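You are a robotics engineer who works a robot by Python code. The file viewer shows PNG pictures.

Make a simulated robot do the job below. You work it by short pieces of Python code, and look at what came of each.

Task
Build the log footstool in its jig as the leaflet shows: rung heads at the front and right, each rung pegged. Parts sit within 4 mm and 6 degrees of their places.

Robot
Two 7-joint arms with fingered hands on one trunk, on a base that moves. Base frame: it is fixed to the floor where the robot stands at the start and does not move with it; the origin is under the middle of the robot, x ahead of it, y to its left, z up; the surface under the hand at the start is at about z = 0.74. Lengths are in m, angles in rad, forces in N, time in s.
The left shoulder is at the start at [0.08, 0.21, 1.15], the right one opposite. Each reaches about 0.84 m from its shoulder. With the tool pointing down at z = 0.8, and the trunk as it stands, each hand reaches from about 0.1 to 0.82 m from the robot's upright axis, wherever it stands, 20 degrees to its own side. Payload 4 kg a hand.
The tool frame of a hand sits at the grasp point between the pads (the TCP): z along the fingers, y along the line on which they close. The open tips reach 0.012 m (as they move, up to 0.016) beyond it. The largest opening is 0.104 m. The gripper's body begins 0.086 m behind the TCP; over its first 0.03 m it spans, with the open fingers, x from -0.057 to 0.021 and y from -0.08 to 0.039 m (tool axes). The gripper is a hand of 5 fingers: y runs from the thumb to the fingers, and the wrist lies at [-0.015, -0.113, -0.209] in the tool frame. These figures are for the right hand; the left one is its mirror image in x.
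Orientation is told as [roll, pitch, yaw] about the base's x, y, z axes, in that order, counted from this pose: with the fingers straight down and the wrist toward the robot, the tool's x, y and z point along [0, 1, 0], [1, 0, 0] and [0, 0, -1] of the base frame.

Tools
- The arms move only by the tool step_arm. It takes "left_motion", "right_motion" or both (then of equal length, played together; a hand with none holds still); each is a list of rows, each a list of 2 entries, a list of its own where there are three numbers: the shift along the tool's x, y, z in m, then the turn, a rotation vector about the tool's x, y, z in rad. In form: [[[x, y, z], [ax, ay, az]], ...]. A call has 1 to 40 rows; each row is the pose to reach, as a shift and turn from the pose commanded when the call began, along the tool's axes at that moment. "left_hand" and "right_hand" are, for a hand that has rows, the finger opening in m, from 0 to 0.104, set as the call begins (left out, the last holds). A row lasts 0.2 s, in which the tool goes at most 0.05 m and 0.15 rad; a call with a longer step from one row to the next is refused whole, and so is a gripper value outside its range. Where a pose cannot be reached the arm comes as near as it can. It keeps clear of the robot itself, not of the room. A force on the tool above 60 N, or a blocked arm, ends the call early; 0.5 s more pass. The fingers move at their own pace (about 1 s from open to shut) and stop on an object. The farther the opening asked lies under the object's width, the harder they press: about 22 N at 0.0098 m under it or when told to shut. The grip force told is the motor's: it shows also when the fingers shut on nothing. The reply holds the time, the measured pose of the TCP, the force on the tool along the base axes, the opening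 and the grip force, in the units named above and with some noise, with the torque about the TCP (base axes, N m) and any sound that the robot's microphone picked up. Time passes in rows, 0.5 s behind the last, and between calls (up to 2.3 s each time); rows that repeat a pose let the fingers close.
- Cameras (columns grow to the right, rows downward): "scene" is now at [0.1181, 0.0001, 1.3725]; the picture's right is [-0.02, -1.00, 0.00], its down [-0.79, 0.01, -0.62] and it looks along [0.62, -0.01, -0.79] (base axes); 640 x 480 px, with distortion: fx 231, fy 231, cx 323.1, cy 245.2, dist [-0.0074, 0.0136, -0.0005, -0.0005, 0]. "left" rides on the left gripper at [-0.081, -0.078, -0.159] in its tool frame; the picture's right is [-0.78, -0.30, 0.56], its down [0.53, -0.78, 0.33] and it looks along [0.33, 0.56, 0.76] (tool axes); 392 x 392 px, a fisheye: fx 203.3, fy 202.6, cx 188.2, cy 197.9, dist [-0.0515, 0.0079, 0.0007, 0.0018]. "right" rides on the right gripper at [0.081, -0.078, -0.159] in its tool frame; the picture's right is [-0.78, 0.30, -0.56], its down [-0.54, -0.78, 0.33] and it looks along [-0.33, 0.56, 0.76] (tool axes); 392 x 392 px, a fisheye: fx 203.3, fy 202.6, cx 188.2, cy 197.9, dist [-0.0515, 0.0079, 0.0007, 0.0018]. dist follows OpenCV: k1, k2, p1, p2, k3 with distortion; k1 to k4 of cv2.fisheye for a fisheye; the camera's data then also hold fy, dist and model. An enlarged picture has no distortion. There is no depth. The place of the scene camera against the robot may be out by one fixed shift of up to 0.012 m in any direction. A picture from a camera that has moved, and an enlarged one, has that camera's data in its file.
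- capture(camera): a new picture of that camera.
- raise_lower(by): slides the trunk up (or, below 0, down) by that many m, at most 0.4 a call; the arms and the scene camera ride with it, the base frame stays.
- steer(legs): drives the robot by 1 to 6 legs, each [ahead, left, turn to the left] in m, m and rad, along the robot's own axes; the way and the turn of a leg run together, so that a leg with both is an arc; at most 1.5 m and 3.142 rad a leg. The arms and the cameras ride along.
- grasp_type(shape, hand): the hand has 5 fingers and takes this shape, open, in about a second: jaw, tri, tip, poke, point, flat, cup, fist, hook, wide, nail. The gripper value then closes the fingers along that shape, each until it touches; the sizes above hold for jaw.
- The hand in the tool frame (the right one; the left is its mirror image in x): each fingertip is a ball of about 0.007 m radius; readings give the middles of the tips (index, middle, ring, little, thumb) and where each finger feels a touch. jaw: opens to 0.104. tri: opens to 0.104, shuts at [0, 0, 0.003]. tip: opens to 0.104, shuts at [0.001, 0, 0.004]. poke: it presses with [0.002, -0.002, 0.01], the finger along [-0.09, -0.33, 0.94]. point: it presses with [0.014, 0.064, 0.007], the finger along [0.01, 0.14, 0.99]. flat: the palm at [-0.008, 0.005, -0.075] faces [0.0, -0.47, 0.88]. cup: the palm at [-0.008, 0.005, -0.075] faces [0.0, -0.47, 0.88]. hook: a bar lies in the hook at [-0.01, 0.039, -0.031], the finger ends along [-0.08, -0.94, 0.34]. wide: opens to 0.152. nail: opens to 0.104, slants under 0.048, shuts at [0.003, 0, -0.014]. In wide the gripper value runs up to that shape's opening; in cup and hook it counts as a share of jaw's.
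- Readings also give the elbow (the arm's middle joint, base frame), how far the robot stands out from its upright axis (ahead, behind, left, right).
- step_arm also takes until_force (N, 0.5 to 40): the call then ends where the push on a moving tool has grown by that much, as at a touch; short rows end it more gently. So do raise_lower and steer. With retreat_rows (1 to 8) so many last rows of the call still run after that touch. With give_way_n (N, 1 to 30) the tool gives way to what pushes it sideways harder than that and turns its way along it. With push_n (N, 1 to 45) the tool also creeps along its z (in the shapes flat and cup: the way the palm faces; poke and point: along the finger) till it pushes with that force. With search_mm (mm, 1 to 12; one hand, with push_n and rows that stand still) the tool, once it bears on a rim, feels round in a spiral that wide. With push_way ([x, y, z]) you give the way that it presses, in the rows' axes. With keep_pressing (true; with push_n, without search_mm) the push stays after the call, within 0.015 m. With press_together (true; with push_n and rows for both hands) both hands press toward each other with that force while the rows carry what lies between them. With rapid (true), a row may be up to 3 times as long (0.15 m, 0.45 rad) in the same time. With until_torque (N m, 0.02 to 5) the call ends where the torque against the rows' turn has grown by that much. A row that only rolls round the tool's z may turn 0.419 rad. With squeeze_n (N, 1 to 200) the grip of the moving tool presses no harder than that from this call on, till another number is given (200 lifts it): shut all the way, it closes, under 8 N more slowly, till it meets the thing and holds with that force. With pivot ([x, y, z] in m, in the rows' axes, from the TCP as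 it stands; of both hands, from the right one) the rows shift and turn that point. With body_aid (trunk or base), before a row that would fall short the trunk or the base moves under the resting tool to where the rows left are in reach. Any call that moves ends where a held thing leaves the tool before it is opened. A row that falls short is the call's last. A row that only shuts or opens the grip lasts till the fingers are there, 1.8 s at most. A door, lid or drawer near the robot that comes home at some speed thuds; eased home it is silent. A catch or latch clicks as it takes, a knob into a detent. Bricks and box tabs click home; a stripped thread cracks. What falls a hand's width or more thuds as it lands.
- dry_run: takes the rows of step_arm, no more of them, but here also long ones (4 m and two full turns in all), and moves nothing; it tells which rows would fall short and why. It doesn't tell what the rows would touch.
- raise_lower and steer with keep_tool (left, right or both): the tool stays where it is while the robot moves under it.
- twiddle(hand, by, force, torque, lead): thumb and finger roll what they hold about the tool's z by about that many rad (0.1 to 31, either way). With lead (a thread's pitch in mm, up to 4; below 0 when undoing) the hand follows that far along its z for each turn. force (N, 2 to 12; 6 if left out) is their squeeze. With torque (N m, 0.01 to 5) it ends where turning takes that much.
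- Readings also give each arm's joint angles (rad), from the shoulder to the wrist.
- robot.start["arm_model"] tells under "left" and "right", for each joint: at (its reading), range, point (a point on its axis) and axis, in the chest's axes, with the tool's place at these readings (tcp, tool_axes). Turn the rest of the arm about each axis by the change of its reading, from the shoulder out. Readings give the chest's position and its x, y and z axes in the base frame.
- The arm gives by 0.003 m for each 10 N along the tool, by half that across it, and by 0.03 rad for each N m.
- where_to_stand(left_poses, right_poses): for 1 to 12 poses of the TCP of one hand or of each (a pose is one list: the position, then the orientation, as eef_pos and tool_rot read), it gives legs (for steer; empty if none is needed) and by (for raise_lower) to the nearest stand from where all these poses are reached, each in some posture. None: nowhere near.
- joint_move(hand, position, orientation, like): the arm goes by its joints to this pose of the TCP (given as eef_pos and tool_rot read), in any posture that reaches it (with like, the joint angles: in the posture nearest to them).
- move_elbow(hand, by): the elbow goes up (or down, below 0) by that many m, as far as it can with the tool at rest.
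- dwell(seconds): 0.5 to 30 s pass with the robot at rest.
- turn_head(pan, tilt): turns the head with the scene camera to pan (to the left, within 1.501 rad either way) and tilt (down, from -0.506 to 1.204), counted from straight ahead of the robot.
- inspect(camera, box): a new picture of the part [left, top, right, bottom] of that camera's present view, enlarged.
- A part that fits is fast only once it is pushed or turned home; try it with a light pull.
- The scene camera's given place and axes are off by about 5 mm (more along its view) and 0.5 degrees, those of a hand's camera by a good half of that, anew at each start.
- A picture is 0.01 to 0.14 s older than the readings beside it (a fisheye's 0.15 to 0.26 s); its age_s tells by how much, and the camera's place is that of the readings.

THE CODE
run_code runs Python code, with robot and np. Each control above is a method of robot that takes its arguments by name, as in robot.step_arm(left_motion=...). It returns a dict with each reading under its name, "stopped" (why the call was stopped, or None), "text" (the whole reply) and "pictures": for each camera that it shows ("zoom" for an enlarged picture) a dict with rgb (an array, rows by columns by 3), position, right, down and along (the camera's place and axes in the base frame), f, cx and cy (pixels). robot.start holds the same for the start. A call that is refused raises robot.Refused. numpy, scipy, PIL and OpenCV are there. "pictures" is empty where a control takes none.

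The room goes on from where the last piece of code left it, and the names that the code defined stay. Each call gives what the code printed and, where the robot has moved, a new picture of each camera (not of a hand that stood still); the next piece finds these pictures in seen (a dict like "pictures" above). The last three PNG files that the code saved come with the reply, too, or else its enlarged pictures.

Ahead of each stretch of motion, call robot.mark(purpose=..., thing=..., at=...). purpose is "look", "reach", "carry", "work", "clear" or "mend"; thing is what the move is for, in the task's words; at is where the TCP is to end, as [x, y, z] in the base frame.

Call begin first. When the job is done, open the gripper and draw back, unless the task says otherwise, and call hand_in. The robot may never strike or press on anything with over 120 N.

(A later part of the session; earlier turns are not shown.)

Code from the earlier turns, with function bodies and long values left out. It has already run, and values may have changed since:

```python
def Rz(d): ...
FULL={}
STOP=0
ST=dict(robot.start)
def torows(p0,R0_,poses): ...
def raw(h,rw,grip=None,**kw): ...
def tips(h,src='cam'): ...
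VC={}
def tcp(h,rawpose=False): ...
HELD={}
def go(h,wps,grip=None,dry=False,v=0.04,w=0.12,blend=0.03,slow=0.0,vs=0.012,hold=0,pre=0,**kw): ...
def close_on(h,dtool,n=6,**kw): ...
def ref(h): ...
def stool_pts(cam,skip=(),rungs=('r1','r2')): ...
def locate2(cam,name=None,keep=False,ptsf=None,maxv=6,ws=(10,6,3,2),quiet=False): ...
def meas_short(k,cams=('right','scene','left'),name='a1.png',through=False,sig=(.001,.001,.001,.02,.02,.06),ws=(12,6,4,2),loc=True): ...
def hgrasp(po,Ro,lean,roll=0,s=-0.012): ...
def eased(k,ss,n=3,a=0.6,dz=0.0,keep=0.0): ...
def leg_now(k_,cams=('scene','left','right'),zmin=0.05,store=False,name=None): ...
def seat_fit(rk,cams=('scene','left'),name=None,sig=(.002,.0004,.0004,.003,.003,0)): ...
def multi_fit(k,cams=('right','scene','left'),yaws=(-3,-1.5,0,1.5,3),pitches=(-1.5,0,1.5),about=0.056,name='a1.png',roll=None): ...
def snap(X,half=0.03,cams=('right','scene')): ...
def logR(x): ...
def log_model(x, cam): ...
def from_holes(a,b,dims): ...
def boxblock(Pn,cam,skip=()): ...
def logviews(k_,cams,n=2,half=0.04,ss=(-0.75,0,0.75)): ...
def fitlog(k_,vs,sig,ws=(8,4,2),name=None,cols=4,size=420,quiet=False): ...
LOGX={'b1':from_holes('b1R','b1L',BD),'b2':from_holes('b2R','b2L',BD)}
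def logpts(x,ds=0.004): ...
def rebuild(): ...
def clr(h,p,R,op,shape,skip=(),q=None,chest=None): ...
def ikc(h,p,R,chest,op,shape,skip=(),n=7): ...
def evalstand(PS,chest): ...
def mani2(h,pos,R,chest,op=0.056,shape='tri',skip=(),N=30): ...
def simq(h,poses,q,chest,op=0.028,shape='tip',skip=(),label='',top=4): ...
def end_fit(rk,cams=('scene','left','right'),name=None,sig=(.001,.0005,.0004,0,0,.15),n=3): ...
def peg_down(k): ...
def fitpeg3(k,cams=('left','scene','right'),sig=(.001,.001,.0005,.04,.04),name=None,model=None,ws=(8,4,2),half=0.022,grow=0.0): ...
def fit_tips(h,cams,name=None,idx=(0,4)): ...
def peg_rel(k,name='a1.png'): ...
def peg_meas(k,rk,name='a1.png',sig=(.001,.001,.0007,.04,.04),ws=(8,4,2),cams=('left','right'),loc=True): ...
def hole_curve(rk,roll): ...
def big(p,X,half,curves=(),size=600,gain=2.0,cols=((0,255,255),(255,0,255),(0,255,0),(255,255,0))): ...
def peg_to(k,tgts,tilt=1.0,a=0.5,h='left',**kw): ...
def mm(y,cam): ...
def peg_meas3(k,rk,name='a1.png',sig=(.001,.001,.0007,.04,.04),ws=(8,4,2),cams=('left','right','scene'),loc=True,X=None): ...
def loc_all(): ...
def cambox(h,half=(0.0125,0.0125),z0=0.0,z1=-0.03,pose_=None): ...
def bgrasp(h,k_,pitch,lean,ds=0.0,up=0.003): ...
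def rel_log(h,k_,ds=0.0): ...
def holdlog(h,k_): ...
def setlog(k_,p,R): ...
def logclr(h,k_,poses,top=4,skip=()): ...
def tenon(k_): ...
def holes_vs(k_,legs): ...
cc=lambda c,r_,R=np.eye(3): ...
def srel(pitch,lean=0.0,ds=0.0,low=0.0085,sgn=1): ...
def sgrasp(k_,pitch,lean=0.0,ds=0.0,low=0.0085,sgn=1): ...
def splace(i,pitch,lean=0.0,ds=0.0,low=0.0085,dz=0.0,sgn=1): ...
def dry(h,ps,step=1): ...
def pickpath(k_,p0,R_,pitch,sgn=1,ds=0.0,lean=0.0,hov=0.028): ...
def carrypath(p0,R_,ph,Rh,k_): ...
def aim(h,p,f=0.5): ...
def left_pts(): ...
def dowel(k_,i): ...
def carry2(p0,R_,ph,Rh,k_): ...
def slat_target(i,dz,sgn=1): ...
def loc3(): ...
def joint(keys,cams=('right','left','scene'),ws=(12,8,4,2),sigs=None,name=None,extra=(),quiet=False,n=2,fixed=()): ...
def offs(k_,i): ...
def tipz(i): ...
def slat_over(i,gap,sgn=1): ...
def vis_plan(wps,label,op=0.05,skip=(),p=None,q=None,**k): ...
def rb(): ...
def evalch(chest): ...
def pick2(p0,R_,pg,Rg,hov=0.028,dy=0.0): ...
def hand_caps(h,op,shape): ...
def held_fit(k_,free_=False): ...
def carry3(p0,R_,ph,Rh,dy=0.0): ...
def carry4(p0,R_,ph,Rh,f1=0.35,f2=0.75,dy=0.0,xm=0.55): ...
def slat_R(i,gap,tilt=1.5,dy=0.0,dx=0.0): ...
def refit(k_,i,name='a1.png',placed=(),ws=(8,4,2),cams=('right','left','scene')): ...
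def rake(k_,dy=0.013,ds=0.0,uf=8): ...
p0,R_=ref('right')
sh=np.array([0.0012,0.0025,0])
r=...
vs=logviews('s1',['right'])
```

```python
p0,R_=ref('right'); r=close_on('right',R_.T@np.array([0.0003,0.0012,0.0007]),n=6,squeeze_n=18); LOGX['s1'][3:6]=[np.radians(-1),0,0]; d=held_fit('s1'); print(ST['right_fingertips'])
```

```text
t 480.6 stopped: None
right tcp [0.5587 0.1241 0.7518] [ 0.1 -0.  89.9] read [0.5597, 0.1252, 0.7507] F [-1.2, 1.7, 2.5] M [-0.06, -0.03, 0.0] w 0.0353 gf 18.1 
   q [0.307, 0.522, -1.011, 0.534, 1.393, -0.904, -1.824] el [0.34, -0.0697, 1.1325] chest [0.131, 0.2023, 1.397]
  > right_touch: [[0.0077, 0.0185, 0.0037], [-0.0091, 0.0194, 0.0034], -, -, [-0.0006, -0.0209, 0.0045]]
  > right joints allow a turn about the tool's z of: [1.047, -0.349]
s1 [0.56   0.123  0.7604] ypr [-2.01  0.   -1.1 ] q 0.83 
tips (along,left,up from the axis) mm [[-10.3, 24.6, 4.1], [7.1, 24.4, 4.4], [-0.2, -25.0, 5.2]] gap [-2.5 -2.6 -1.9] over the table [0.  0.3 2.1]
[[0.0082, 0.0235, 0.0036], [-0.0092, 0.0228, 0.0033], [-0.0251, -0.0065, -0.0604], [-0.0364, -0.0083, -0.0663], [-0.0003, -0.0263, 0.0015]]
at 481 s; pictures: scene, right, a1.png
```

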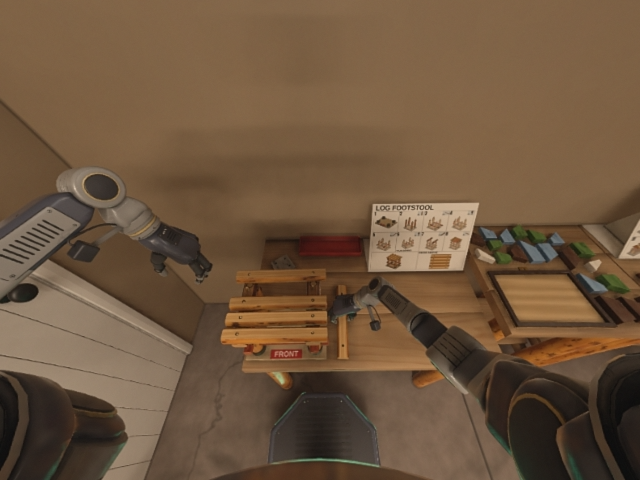

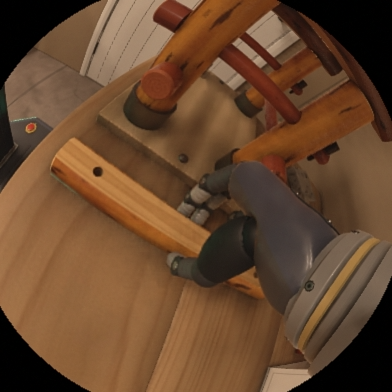

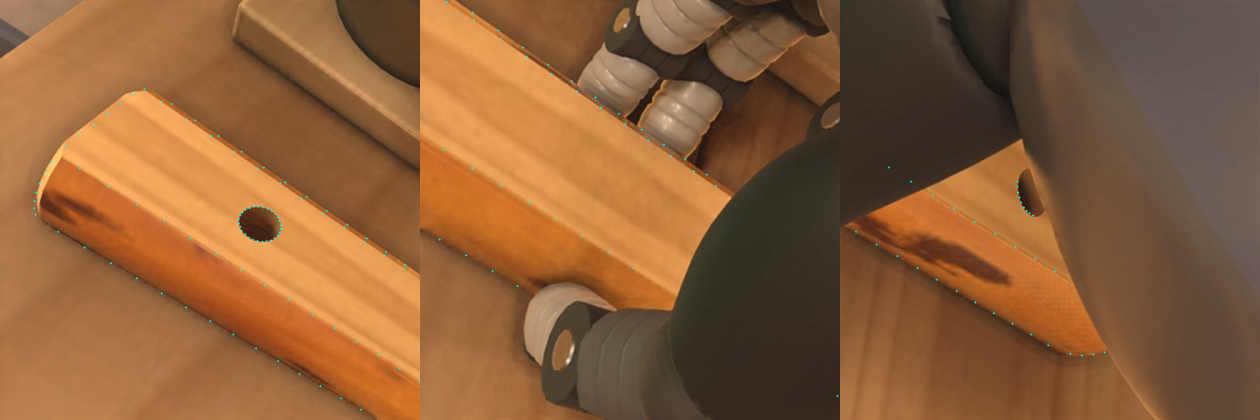

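```python
LOGX['s1'][5]=np.radians(-0.3); holdlog('right','s1'); rb(); p0,R_=ref('right'); ph,Rh=slat_over(1,0.012)
robot.mark(purpose='carry',thing='fifth slat',at=[float(a) for a in ph-[0,0,0.018]])
w0=[(p0+[0,-0.003,0.012],R_),(p0+[0,-0.025,0.04],R_)]; ps,qq=vis_plan(w0,'lift',0.034,('s1','table'),v=0.014,blend=0.008)
r=go('right',w0,v=0.014,blend=0.008)
if r['stopped'] is None:
    d=held_fit('s1',True)
    p0,R_=ref('right'); ph,Rh=slat_over(1,0.012); wps=carry4(p0,R_,ph,Rh,0.5,0.6,xm=0.55)[1:]
    ps,qq=vis_plan(wps,'carry',0.034,('s1','table'),v=0.036,w=0.11,slow=0.012,blend=0.025); logclr('right','s1',ps[1:],7); ok=dry('right',ps); print(ok)
    if d[:,2].mean()<0.0058 and ok==['every row is in reach'] and qq[0]<0.2:
        r=go('right',wps,v=0.036,w=0.11,slow=0.012,blend=0.025,hold=2)
        if r['stopped'] is None:
            HELD['what']=('s1',); d=refit('s1',1,placed=('s4','s5','s2'),ws=(16,12,8,4,2))
```

```text
lift 5 rows err 0.0002 margin 0.53 q [ 0.53  0.49 -1.09  0.77  1.25 -1.03 -1.7 ] el [ 0.32 -0.09  1.13] [(14, 'r1', 'finger1', 0), (21, 'plate', 'finger1', 0), (26, 'cBR', 'finger1', 0), (30, 'leg3', 'finger1', 0), (60, 'r4', 'palm', 0)]
t 482.0 stopped: None
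right tcp [0.5611 0.0993 0.7907] [ 0.  -0.2 89.9] read [0.5621, 0.1001, 0.7899] F [0.4, -0.6, -0.8] M [0.02, 0.01, 0.0] w 0.0338 gf 18.4 
   q [0.56, 0.497, -1.138, 0.787, 1.267, -1.019, -1.689] el [0.3149, -0.0966, 1.1322] chest [0.1308, 0.2019, 1.3956]
  > right_touch: [[0.0087, 0.0189, 0.0041], [-0.0094, 0.0178, 0.003], -, -, [0.0004, -0.0209, 0.0043]]
  > right joints allow a turn about the tool's z of: [2.618, -0.873]
s1 [0.5626 0.0977 0.7984] ypr [-2.08  0.71  0.46] q 0.83 
tips (along,left,up from the axis) mm [[-10.8, 24.5, 4.5], [7.0, 24.6, 4.7], [-0.2, -25.1, 4.9]] gap [-2.5 -2.3 -1.8] over the table [39.2 39.2 39.1]
carry 23 rows err 0.0002 margin 0.4 q [-0.27  0.7  -1.04  1.37 -0.   -1.53  1.21] el [0.39 0.02 1.16] [(12, 's4', 'tip0', 22), (15, 's5', 'thumbtip', 22), (31, 'r1', 'finger1', 0), (42, 'b2', 'tip1', 17), (44, 'lefthand', 'cam', 22)]
  held part [(np.float64(14.7), 's4', 21), (np.float64(17.1), 's5', 21), (np.float64(20.2), 'b1', 21), (np.float64(20.2), 'b2', 21), (np.float64(32.1), 'leg1', 21), (np.float64(32.6), 'leg3', 21), (np.float64(39.0), 's2', 10)]
['every row is in reach']
t 487.7 stopped: None
right tcp [0.5745 0.3282 1.0188] [-0.5  0.4  2.6] read [0.5764, 0.3297, 1.0178] F [0.0, -0.5, -1.2] M [-0.02, 0.0, 0.01] w 0.0333 gf 18.4 
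   q [-0.269, 0.702, -1.026, 1.368, -0.01, -1.529, 1.203] el [0.3932, 0.0254, 1.1617] chest [0.1304, 0.2034, 1.3978]
  > right_touch: [[0.0096, 0.0192, 0.0052], [-0.0089, 0.0187, 0.0049], -, -, [-0.0009, -0.0214, 0.0036]]
  > right joints allow a turn about the tool's z of: [1.222, -2.793]
  NOT located scene ['cFR', 'cFL']
  b1 [0.5238 0.425  0.9742] ypr [0.54 0.09 0.14]
  b2 [0.5262 0.2258 0.9738] ypr [180.37  -0.11   0.73]
  s4 [0.6179 0.326  0.993 ] ypr [-88.78   0.07   0.09]
  s5 [0.5255 0.3253 0.9936] ypr [90.33  0.13  0.19]
  s2 [0.4785 0.3249 0.9936] ypr [-89.47  -0.08  -0.32]
  s1 [0.574  0.3267 1.0229] ypr [-87.68   1.33  -0.45]
  cam right [-1.2 -1.7  1.5  0.4 -0.9  0.6] ('tcp-read', array([-0.9, -0.8, -2.1]))
  cam left [0.1 0.4 1.4 2.9 0.7 0.1] ('tcp-read', array([-1.8, -1.1, -1.4]))
  cam scene [-0.   0.1  2.9 -0.3  0.1  0.6] 
  q 0.85 15 views
   b1 hole mouth - dowel tip [-0.1  1.6 11.8]
   b2 hole mouth - dowel tip [5.6 0.9 7.5]
tips (along,left,up from the axis) mm [[-10.8, 24.7, 5.0], [7.2, 24.5, 5.6], [-1.2, -23.8, 5.8]] gap [-2.2 -2.3 -2.9] over the table [264.  264.1 265. ]
tracking [2.4 1.8 1.6]
at 488 s; pictures: scene, right, a1.png
```

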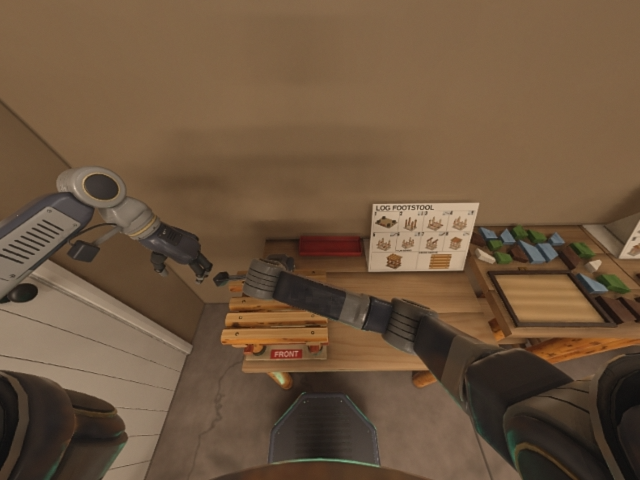

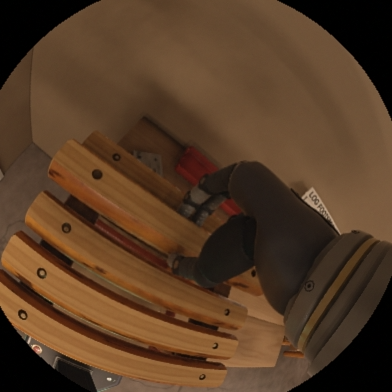

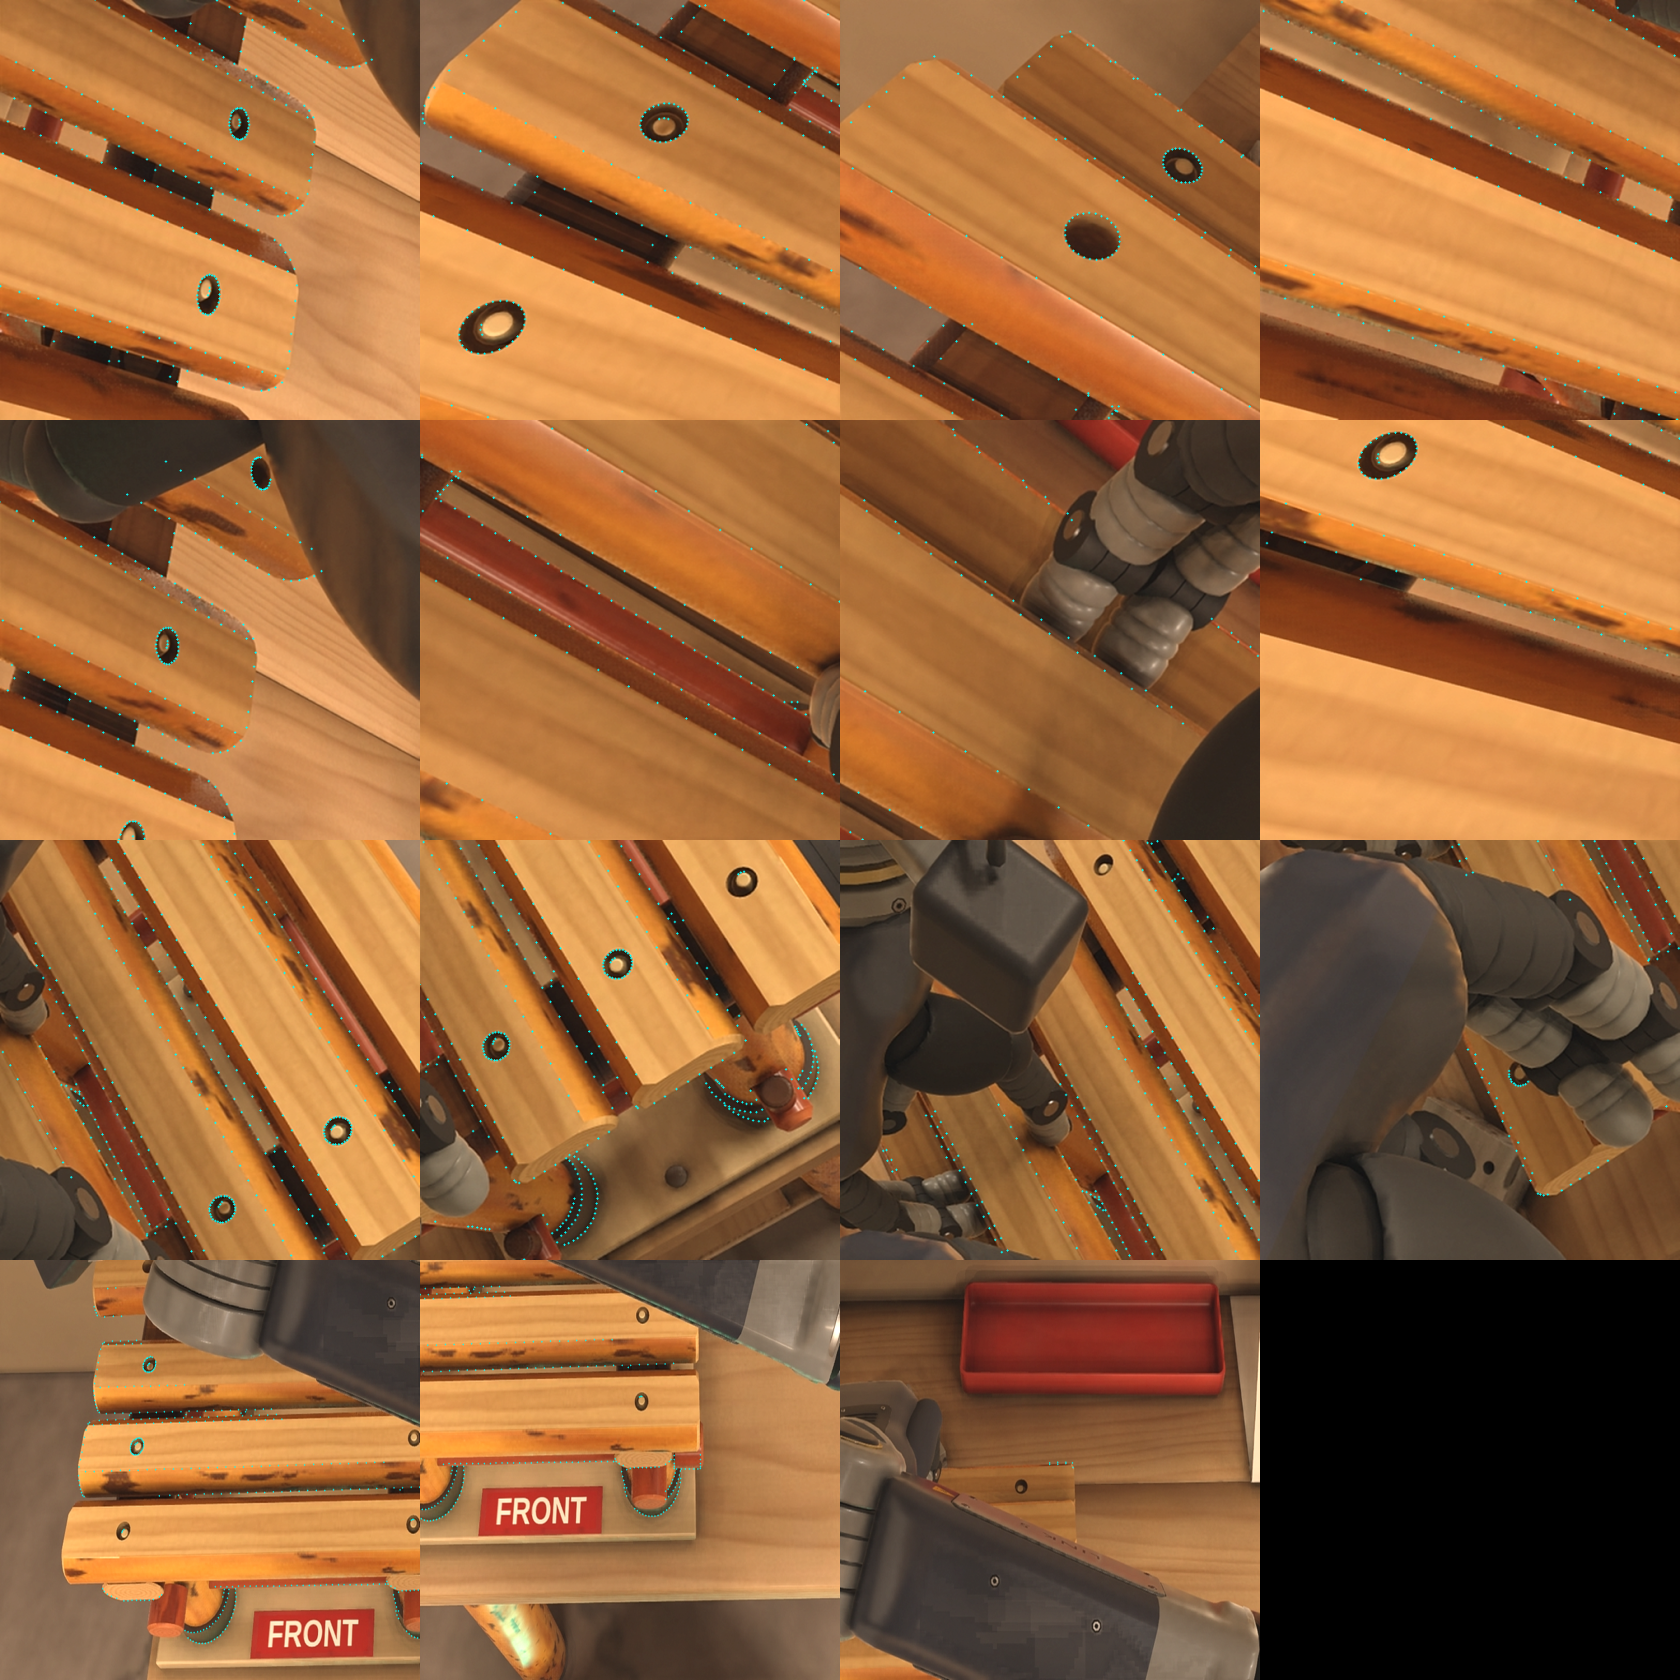

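```python
pa,Ra=slat_over(1,0.0015)
r=go('right',[(aim('right',pa,0.2),Ra)],v=0.004,w=0.015,hold=2)
d=refit('s1',1,placed=('s4','s5','s2'),ws=(10,6,3,2))
```

```text
t 488.8 stopped: None
right tcp [0.5729 0.3289 1.0108] [-2.  -0.2  0.9] read [0.5735, 0.3295, 1.0101] F [-0.8, 0.3, -2.0] M [-0.02, -0.01, 0.02] w 0.0333 gf 18.4 
   q [-0.298, 0.703, -1.03, 1.333, -0.035, -1.548, 1.241] el [0.3923, 0.0323, 1.1612] chest [0.1305, 0.2036, 1.3978]
  > right_touch: [[0.0091, 0.02, 0.005], [-0.0076, 0.0193, 0.0047], -, -, [-0.0017, -0.0212, 0.0037]]
  > right joints allow a turn about the tool's z of: [1.047, -2.793]
  NOT located scene ['cFR', 'cFL']
  b1 [0.5242 0.4251 0.9742] ypr [0.28 0.07 0.13]
  b2 [0.5263 0.226  0.9739] ypr [180.43  -0.11   0.65]
  s4 [0.6179 0.3262 0.9931] ypr [-88.86   0.08   0.02]
  s5 [0.5257 0.3257 0.9937] ypr [90.31  0.17  0.18]
  s2 [0.4787 0.3252 0.9938] ypr [-89.47  -0.14  -0.42]
  s1 [0.572  0.326  1.0166] ypr [-89.54   0.21  -0.03]
  cam right [-0.7  1.7 -0.3 -2.5 -2.6 -0.9] ('tcp-read', array([ 0.3, -1.5, -0.9]))
  cam left [-0.2 -0.3  0.5  2.5 -1.1  0.7] ('tcp-read', array([-1.5, -0.7, -1.4]))
  cam scene [0.  0.1 1.5 0.1 0.  0.2] 
  q 0.84 15 views
   b1 hole mouth - dowel tip [1.1 0.8 3.3]
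   b2 hole mouth - dowel tip [ 0.5 -0.4  3. ]
tips (along,left,up from the axis) mm [[-10.8, 24.8, 4.9], [7.2, 24.6, 5.5], [-0.9, -23.7, 5.7]] gap [-2.1 -2.1 -3. ] over the table [257.4 258.  258.3]
tracking [0.3 1.2 0.7]
at 489 s; pictures: scene, right, a1.png
```

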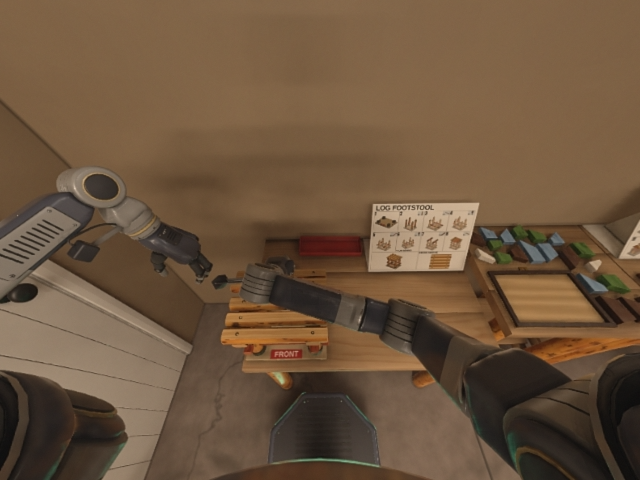

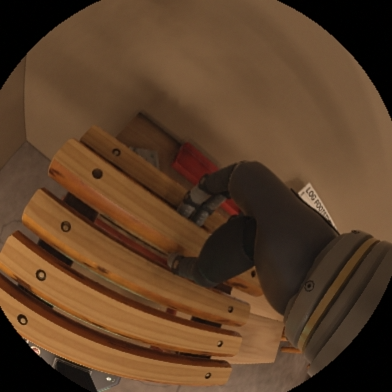

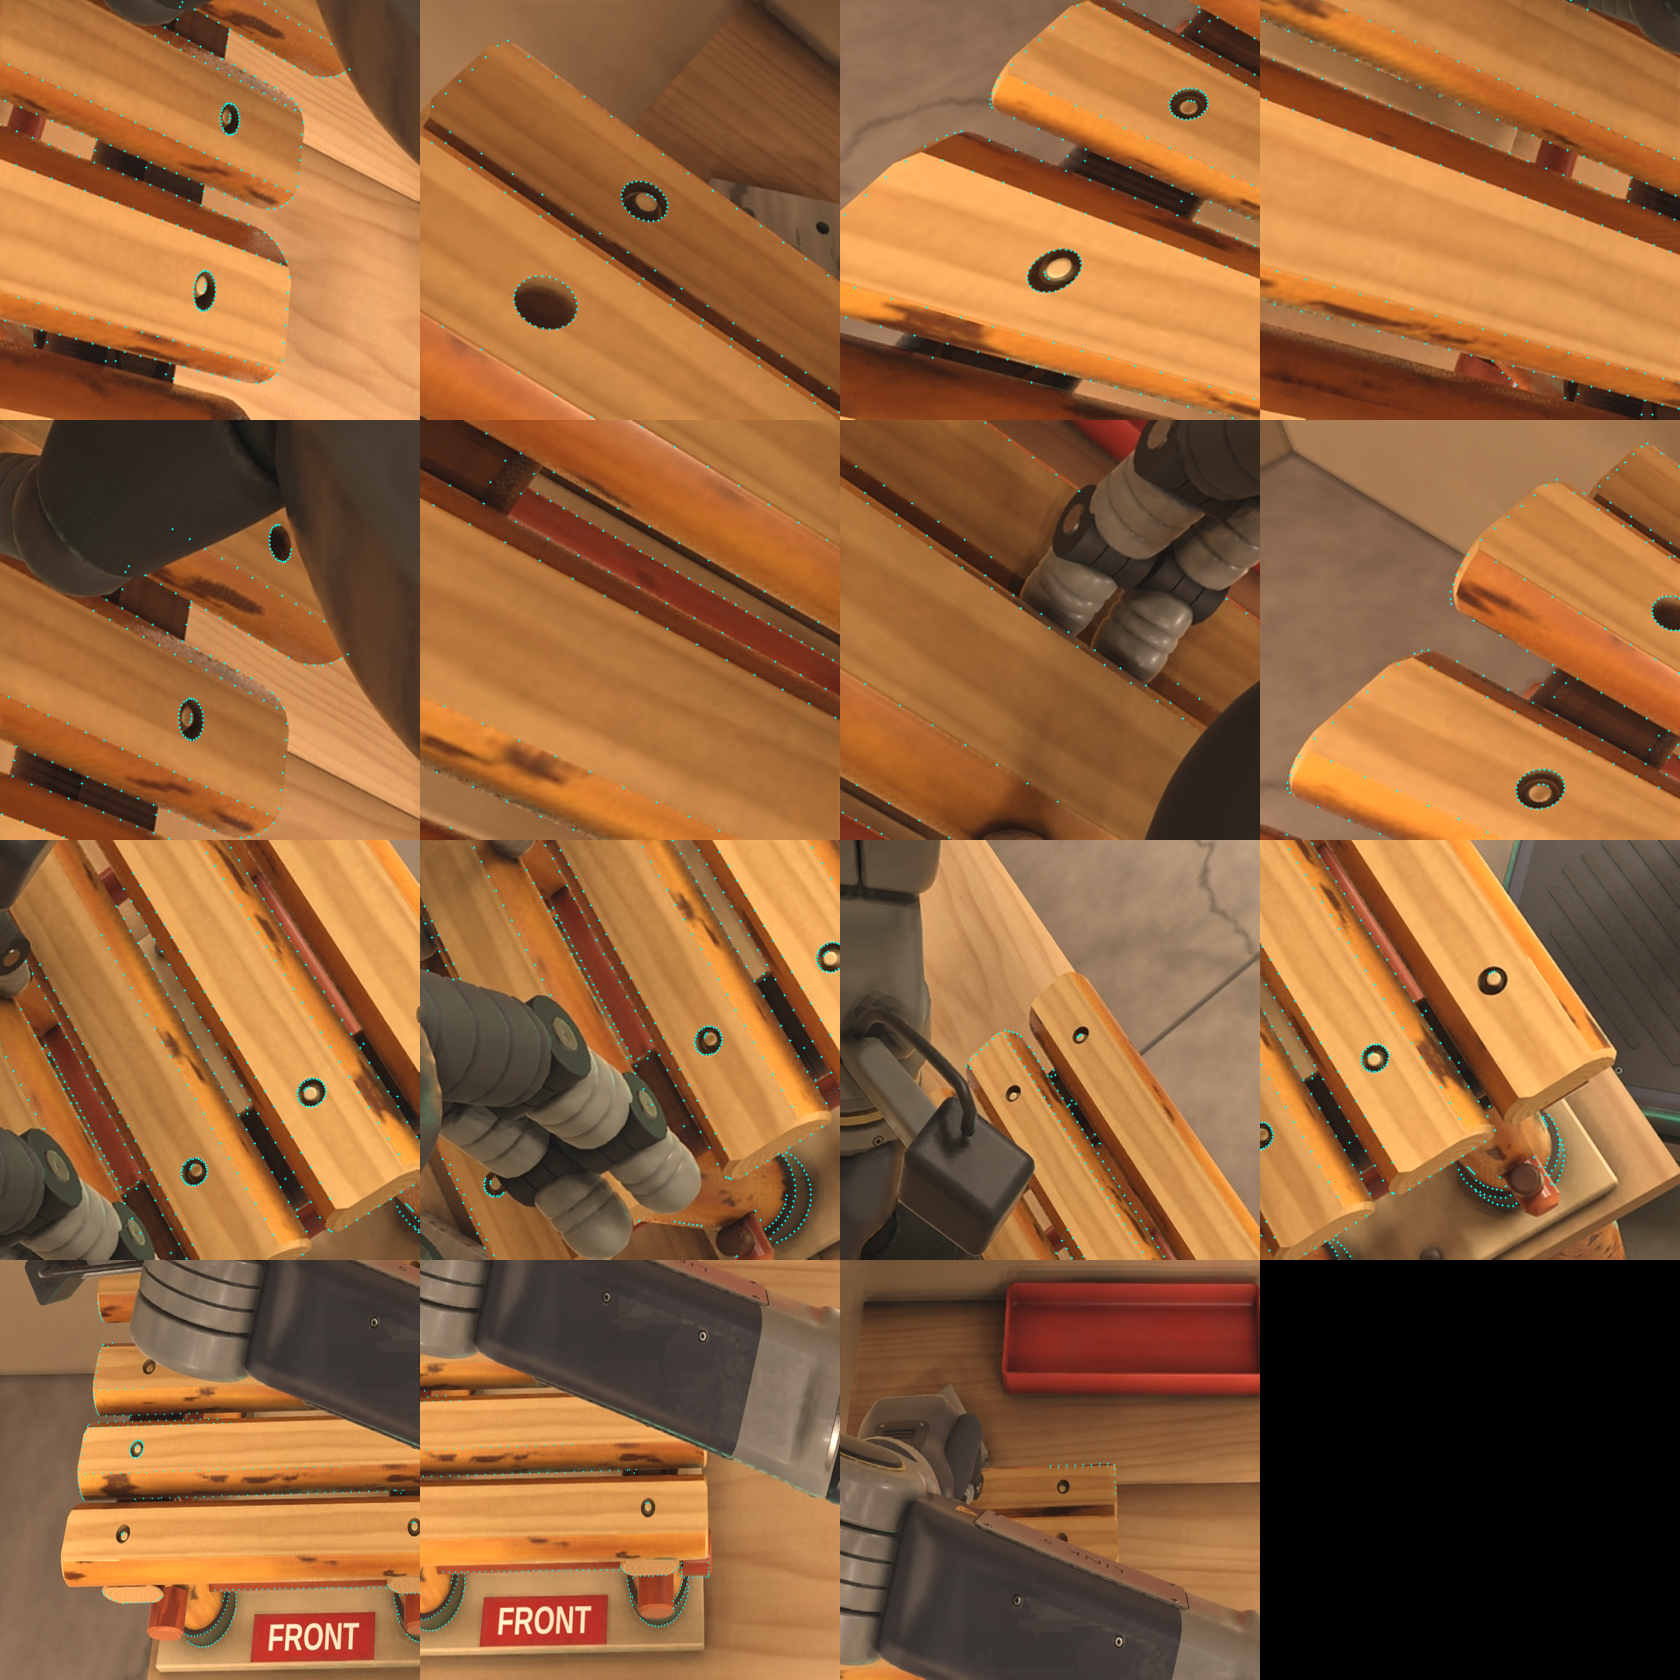

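```python
p0,R_=ref('right')
seq=[(-0.0006,0.0001,0.0015),(-0.001,0.0002,0.004),(-0.001,0.0002,0.0065),(-0.001,0.0002,0.009),(-0.001,0.0002,0.0098),(-0.001,0.0002,0.0098)]
r=raw('right',torows(p0,R_,[(p0+[a,b,-c],Rz(0.12)@R_) for a,b,c in seq]),until_force=4)
if r['right_gripper_width']<0.0305: HELD['what']=(); LOGX['s1'][:6]=[0.5714,0.3258,0.9937,np.radians(-89.4),0,0]
d=refit('s1',1,placed=('s4','s5','s2'),ws=(16,10,6,3,2))
```

```text
t 490.1 stopped: stopped in row 4 (right hand): the force on the tool changed by as much as was asked; the commanded pose now lies on the row's line, as far along as the tool got
right tcp [0.5723 0.3266 1.0096] [-2.1 -0.1  0.9] read [0.5735, 0.3271, 1.0071] F [0.1, 0.5, -0.3] M [0.0, 0.01, 0.0] w 0.0333 gf 18.1 
   q [-0.298, 0.695, -1.03, 1.333, -0.042, -1.541, 1.243] el [0.3891, 0.0304, 1.1604] chest [0.1302, 0.2035, 1.3978]
  > right_touch: [[0.009, 0.0185, 0.0048], [-0.0077, 0.0182, 0.0056], -, -, [0.0002, -0.0211, 0.0034]]
  > right joints allow a turn about the tool's z of: [1.047, -2.793]
  > stopped in row 4 (right hand): the force on the tool changed by as much as was asked; the commanded pose now lies on the row's line, as far along as the tool got
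  NOT located scene ['cFR', 'cFL']
  b1 [0.5242 0.4253 0.9743] ypr [0.37 0.06 0.2 ]
  b2 [0.5264 0.2261 0.9739] ypr [180.52  -0.11   0.6 ]
  s4 [0.6178 0.3262 0.9932] ypr [-88.88   0.1   -0.07]
  s5 [0.5258 0.3257 0.9937] ypr [90.32  0.12  0.06]
  s2 [0.4787 0.3253 0.9938] ypr [-89.48  -0.13  -0.38]
  s1 [0.5703 0.3264 1.0127] ypr [-91.32   0.02   0.12]
  cam right [ 0.  -1.8  3.2  0.6 -1.   1.6] ('tcp-read', array([-1.1,  0.6, -1.6]))
  cam left [-0.2 -0.3  1.   1.8 -0.6  1.1] ('tcp-read', array([-1.2, -0.5, -1.9]))
  cam scene [-0.   0.1  1.2  0.1  0.   0.1] 
  q 0.84 15 views
   b1 hole mouth - dowel tip [ 2.4  0.8 -0.9]
   b2 hole mouth - dowel tip [-4.4 -0.3 -0.6]
tips (along,left,up from the axis) mm [[-10.9, 24.8, 4.9], [5.7, 24.0, 5.9], [-1.4, -23.6, 5.5]] gap [-2.1 -2.7 -3.2] over the table [253.7 254.7 254.2]
tracking [ 1.3 -1.4  1.4]
at 490 s; pictures: scene, right, a1.png
```

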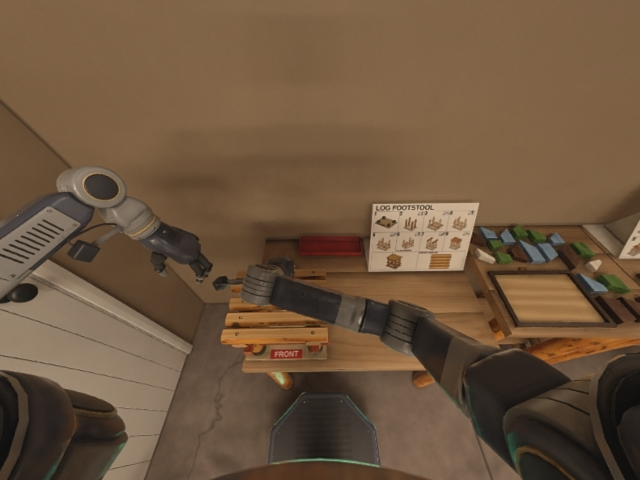

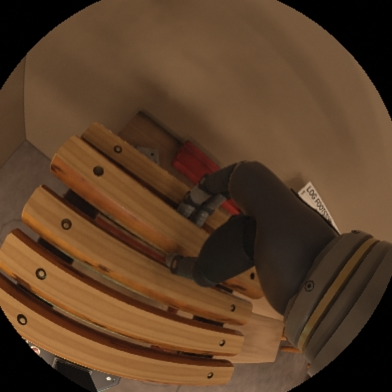

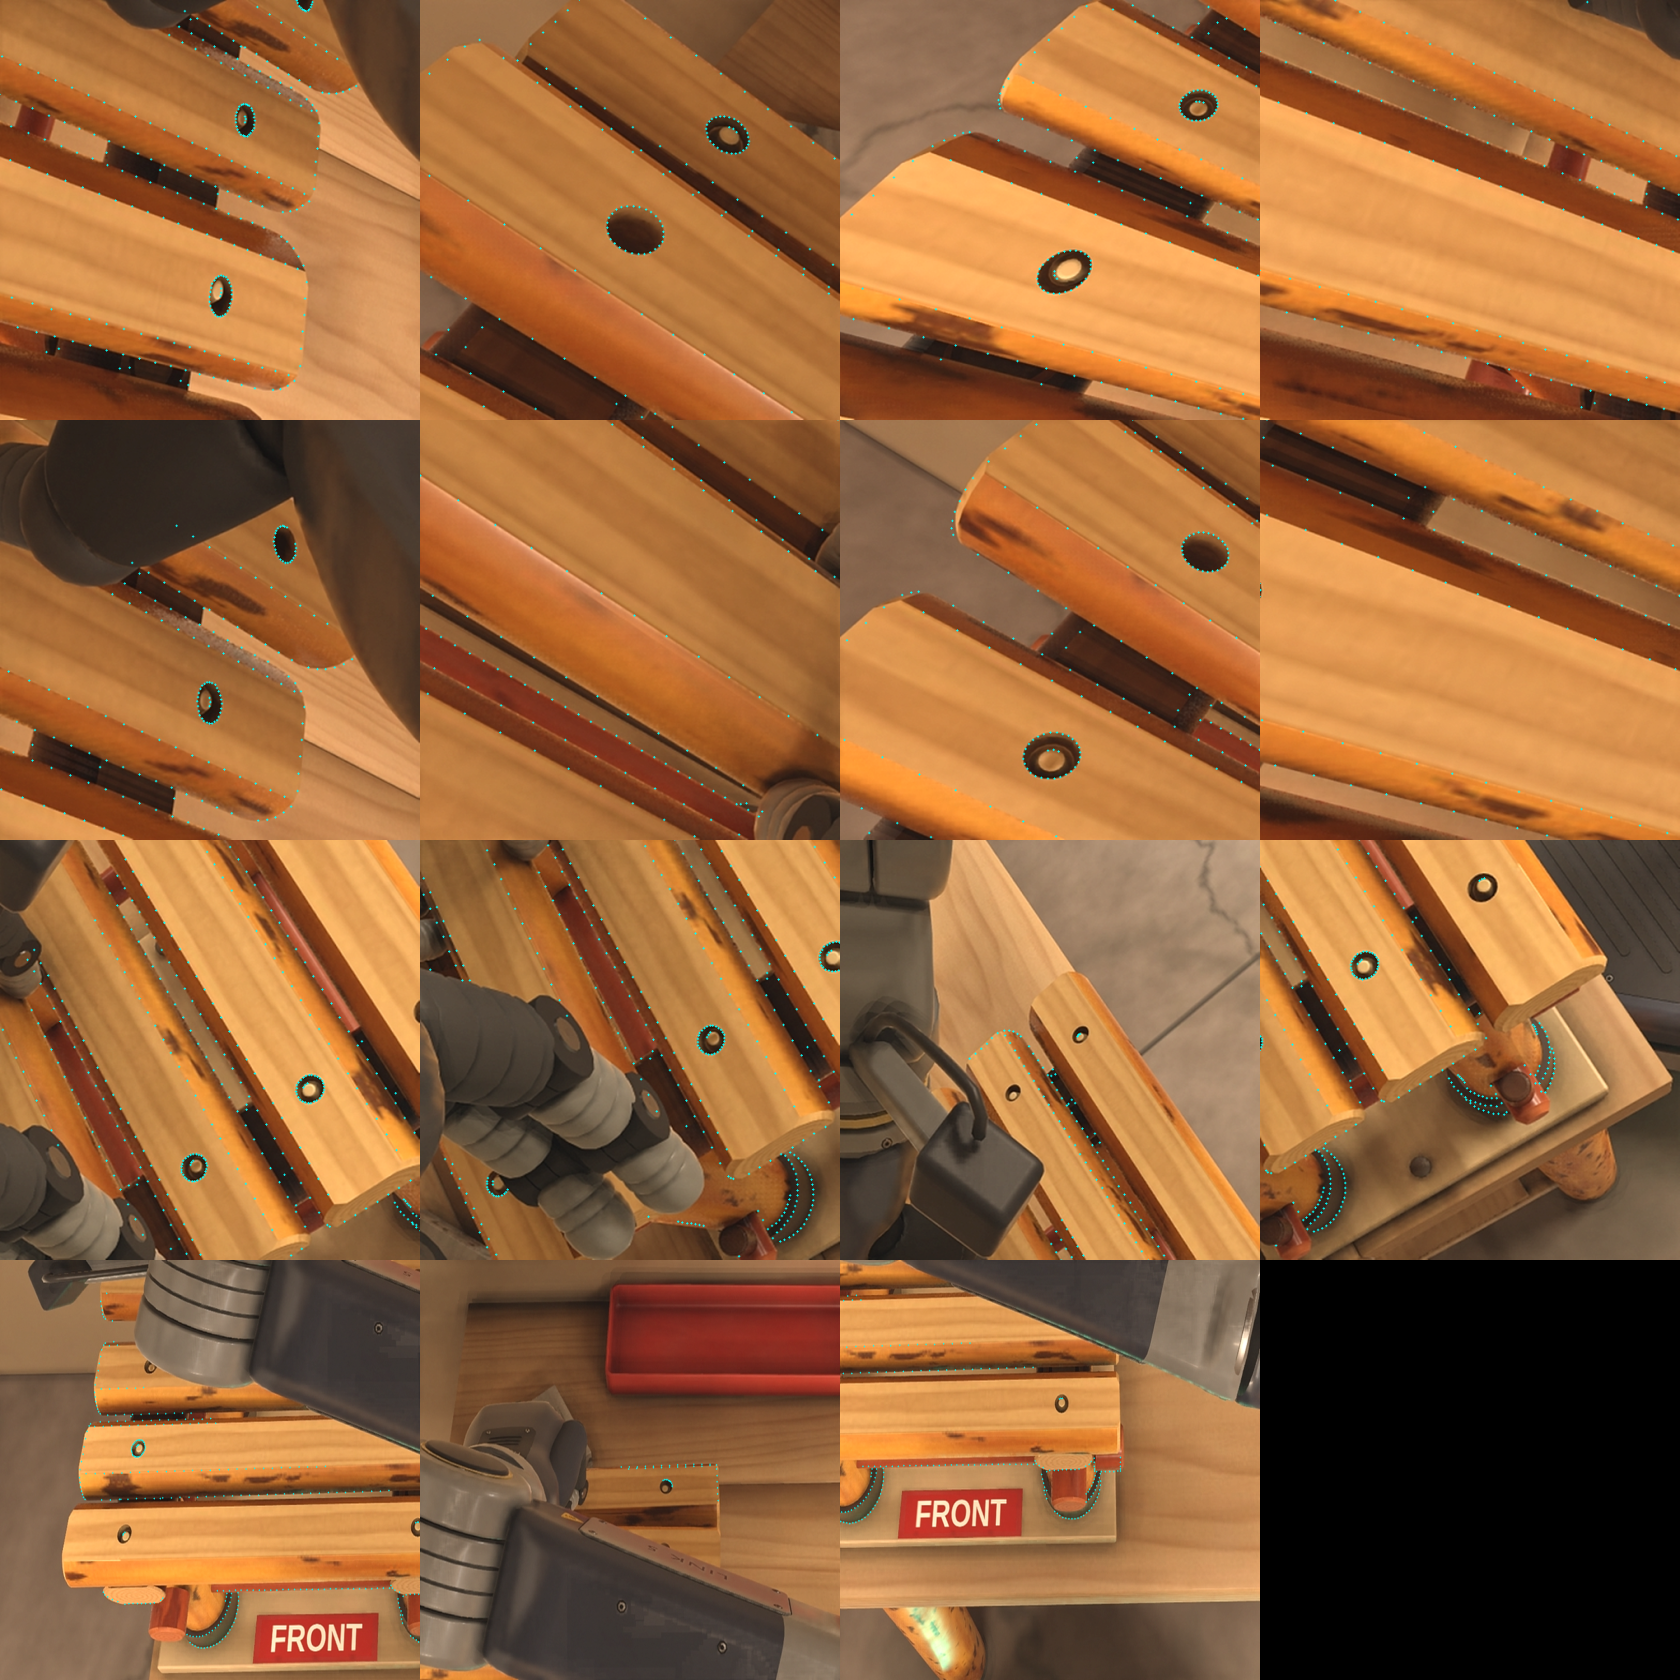

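```python
import inspect as _i
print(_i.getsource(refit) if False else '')
d=refit('s1',1,placed=('s4','s5','s2'),ws=(16,10,6,3,2))
print(d)
print(ref('right')[0], tcp('right')[0] if isinstance(tcp('right'),tuple) else tcp('right'))
```

```text
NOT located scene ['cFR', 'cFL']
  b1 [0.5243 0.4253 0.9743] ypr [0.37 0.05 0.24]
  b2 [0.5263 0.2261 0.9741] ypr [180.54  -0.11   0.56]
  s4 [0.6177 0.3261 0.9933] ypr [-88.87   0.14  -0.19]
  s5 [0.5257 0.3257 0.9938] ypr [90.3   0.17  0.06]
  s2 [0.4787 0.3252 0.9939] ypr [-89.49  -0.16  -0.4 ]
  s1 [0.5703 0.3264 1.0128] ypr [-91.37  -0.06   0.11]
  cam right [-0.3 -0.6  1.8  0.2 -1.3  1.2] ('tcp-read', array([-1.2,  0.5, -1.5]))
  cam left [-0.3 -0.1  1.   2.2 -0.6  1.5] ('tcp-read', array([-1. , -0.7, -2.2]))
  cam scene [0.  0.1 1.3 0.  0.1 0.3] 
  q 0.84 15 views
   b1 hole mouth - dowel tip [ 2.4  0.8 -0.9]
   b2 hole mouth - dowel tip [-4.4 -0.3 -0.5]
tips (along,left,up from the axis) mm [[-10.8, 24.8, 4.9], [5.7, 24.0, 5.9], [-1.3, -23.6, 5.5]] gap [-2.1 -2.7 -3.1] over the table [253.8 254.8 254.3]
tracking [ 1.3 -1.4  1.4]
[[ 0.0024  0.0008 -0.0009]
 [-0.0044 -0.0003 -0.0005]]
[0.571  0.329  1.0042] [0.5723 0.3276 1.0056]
at 490 s; pictures: scene, a1.png
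```

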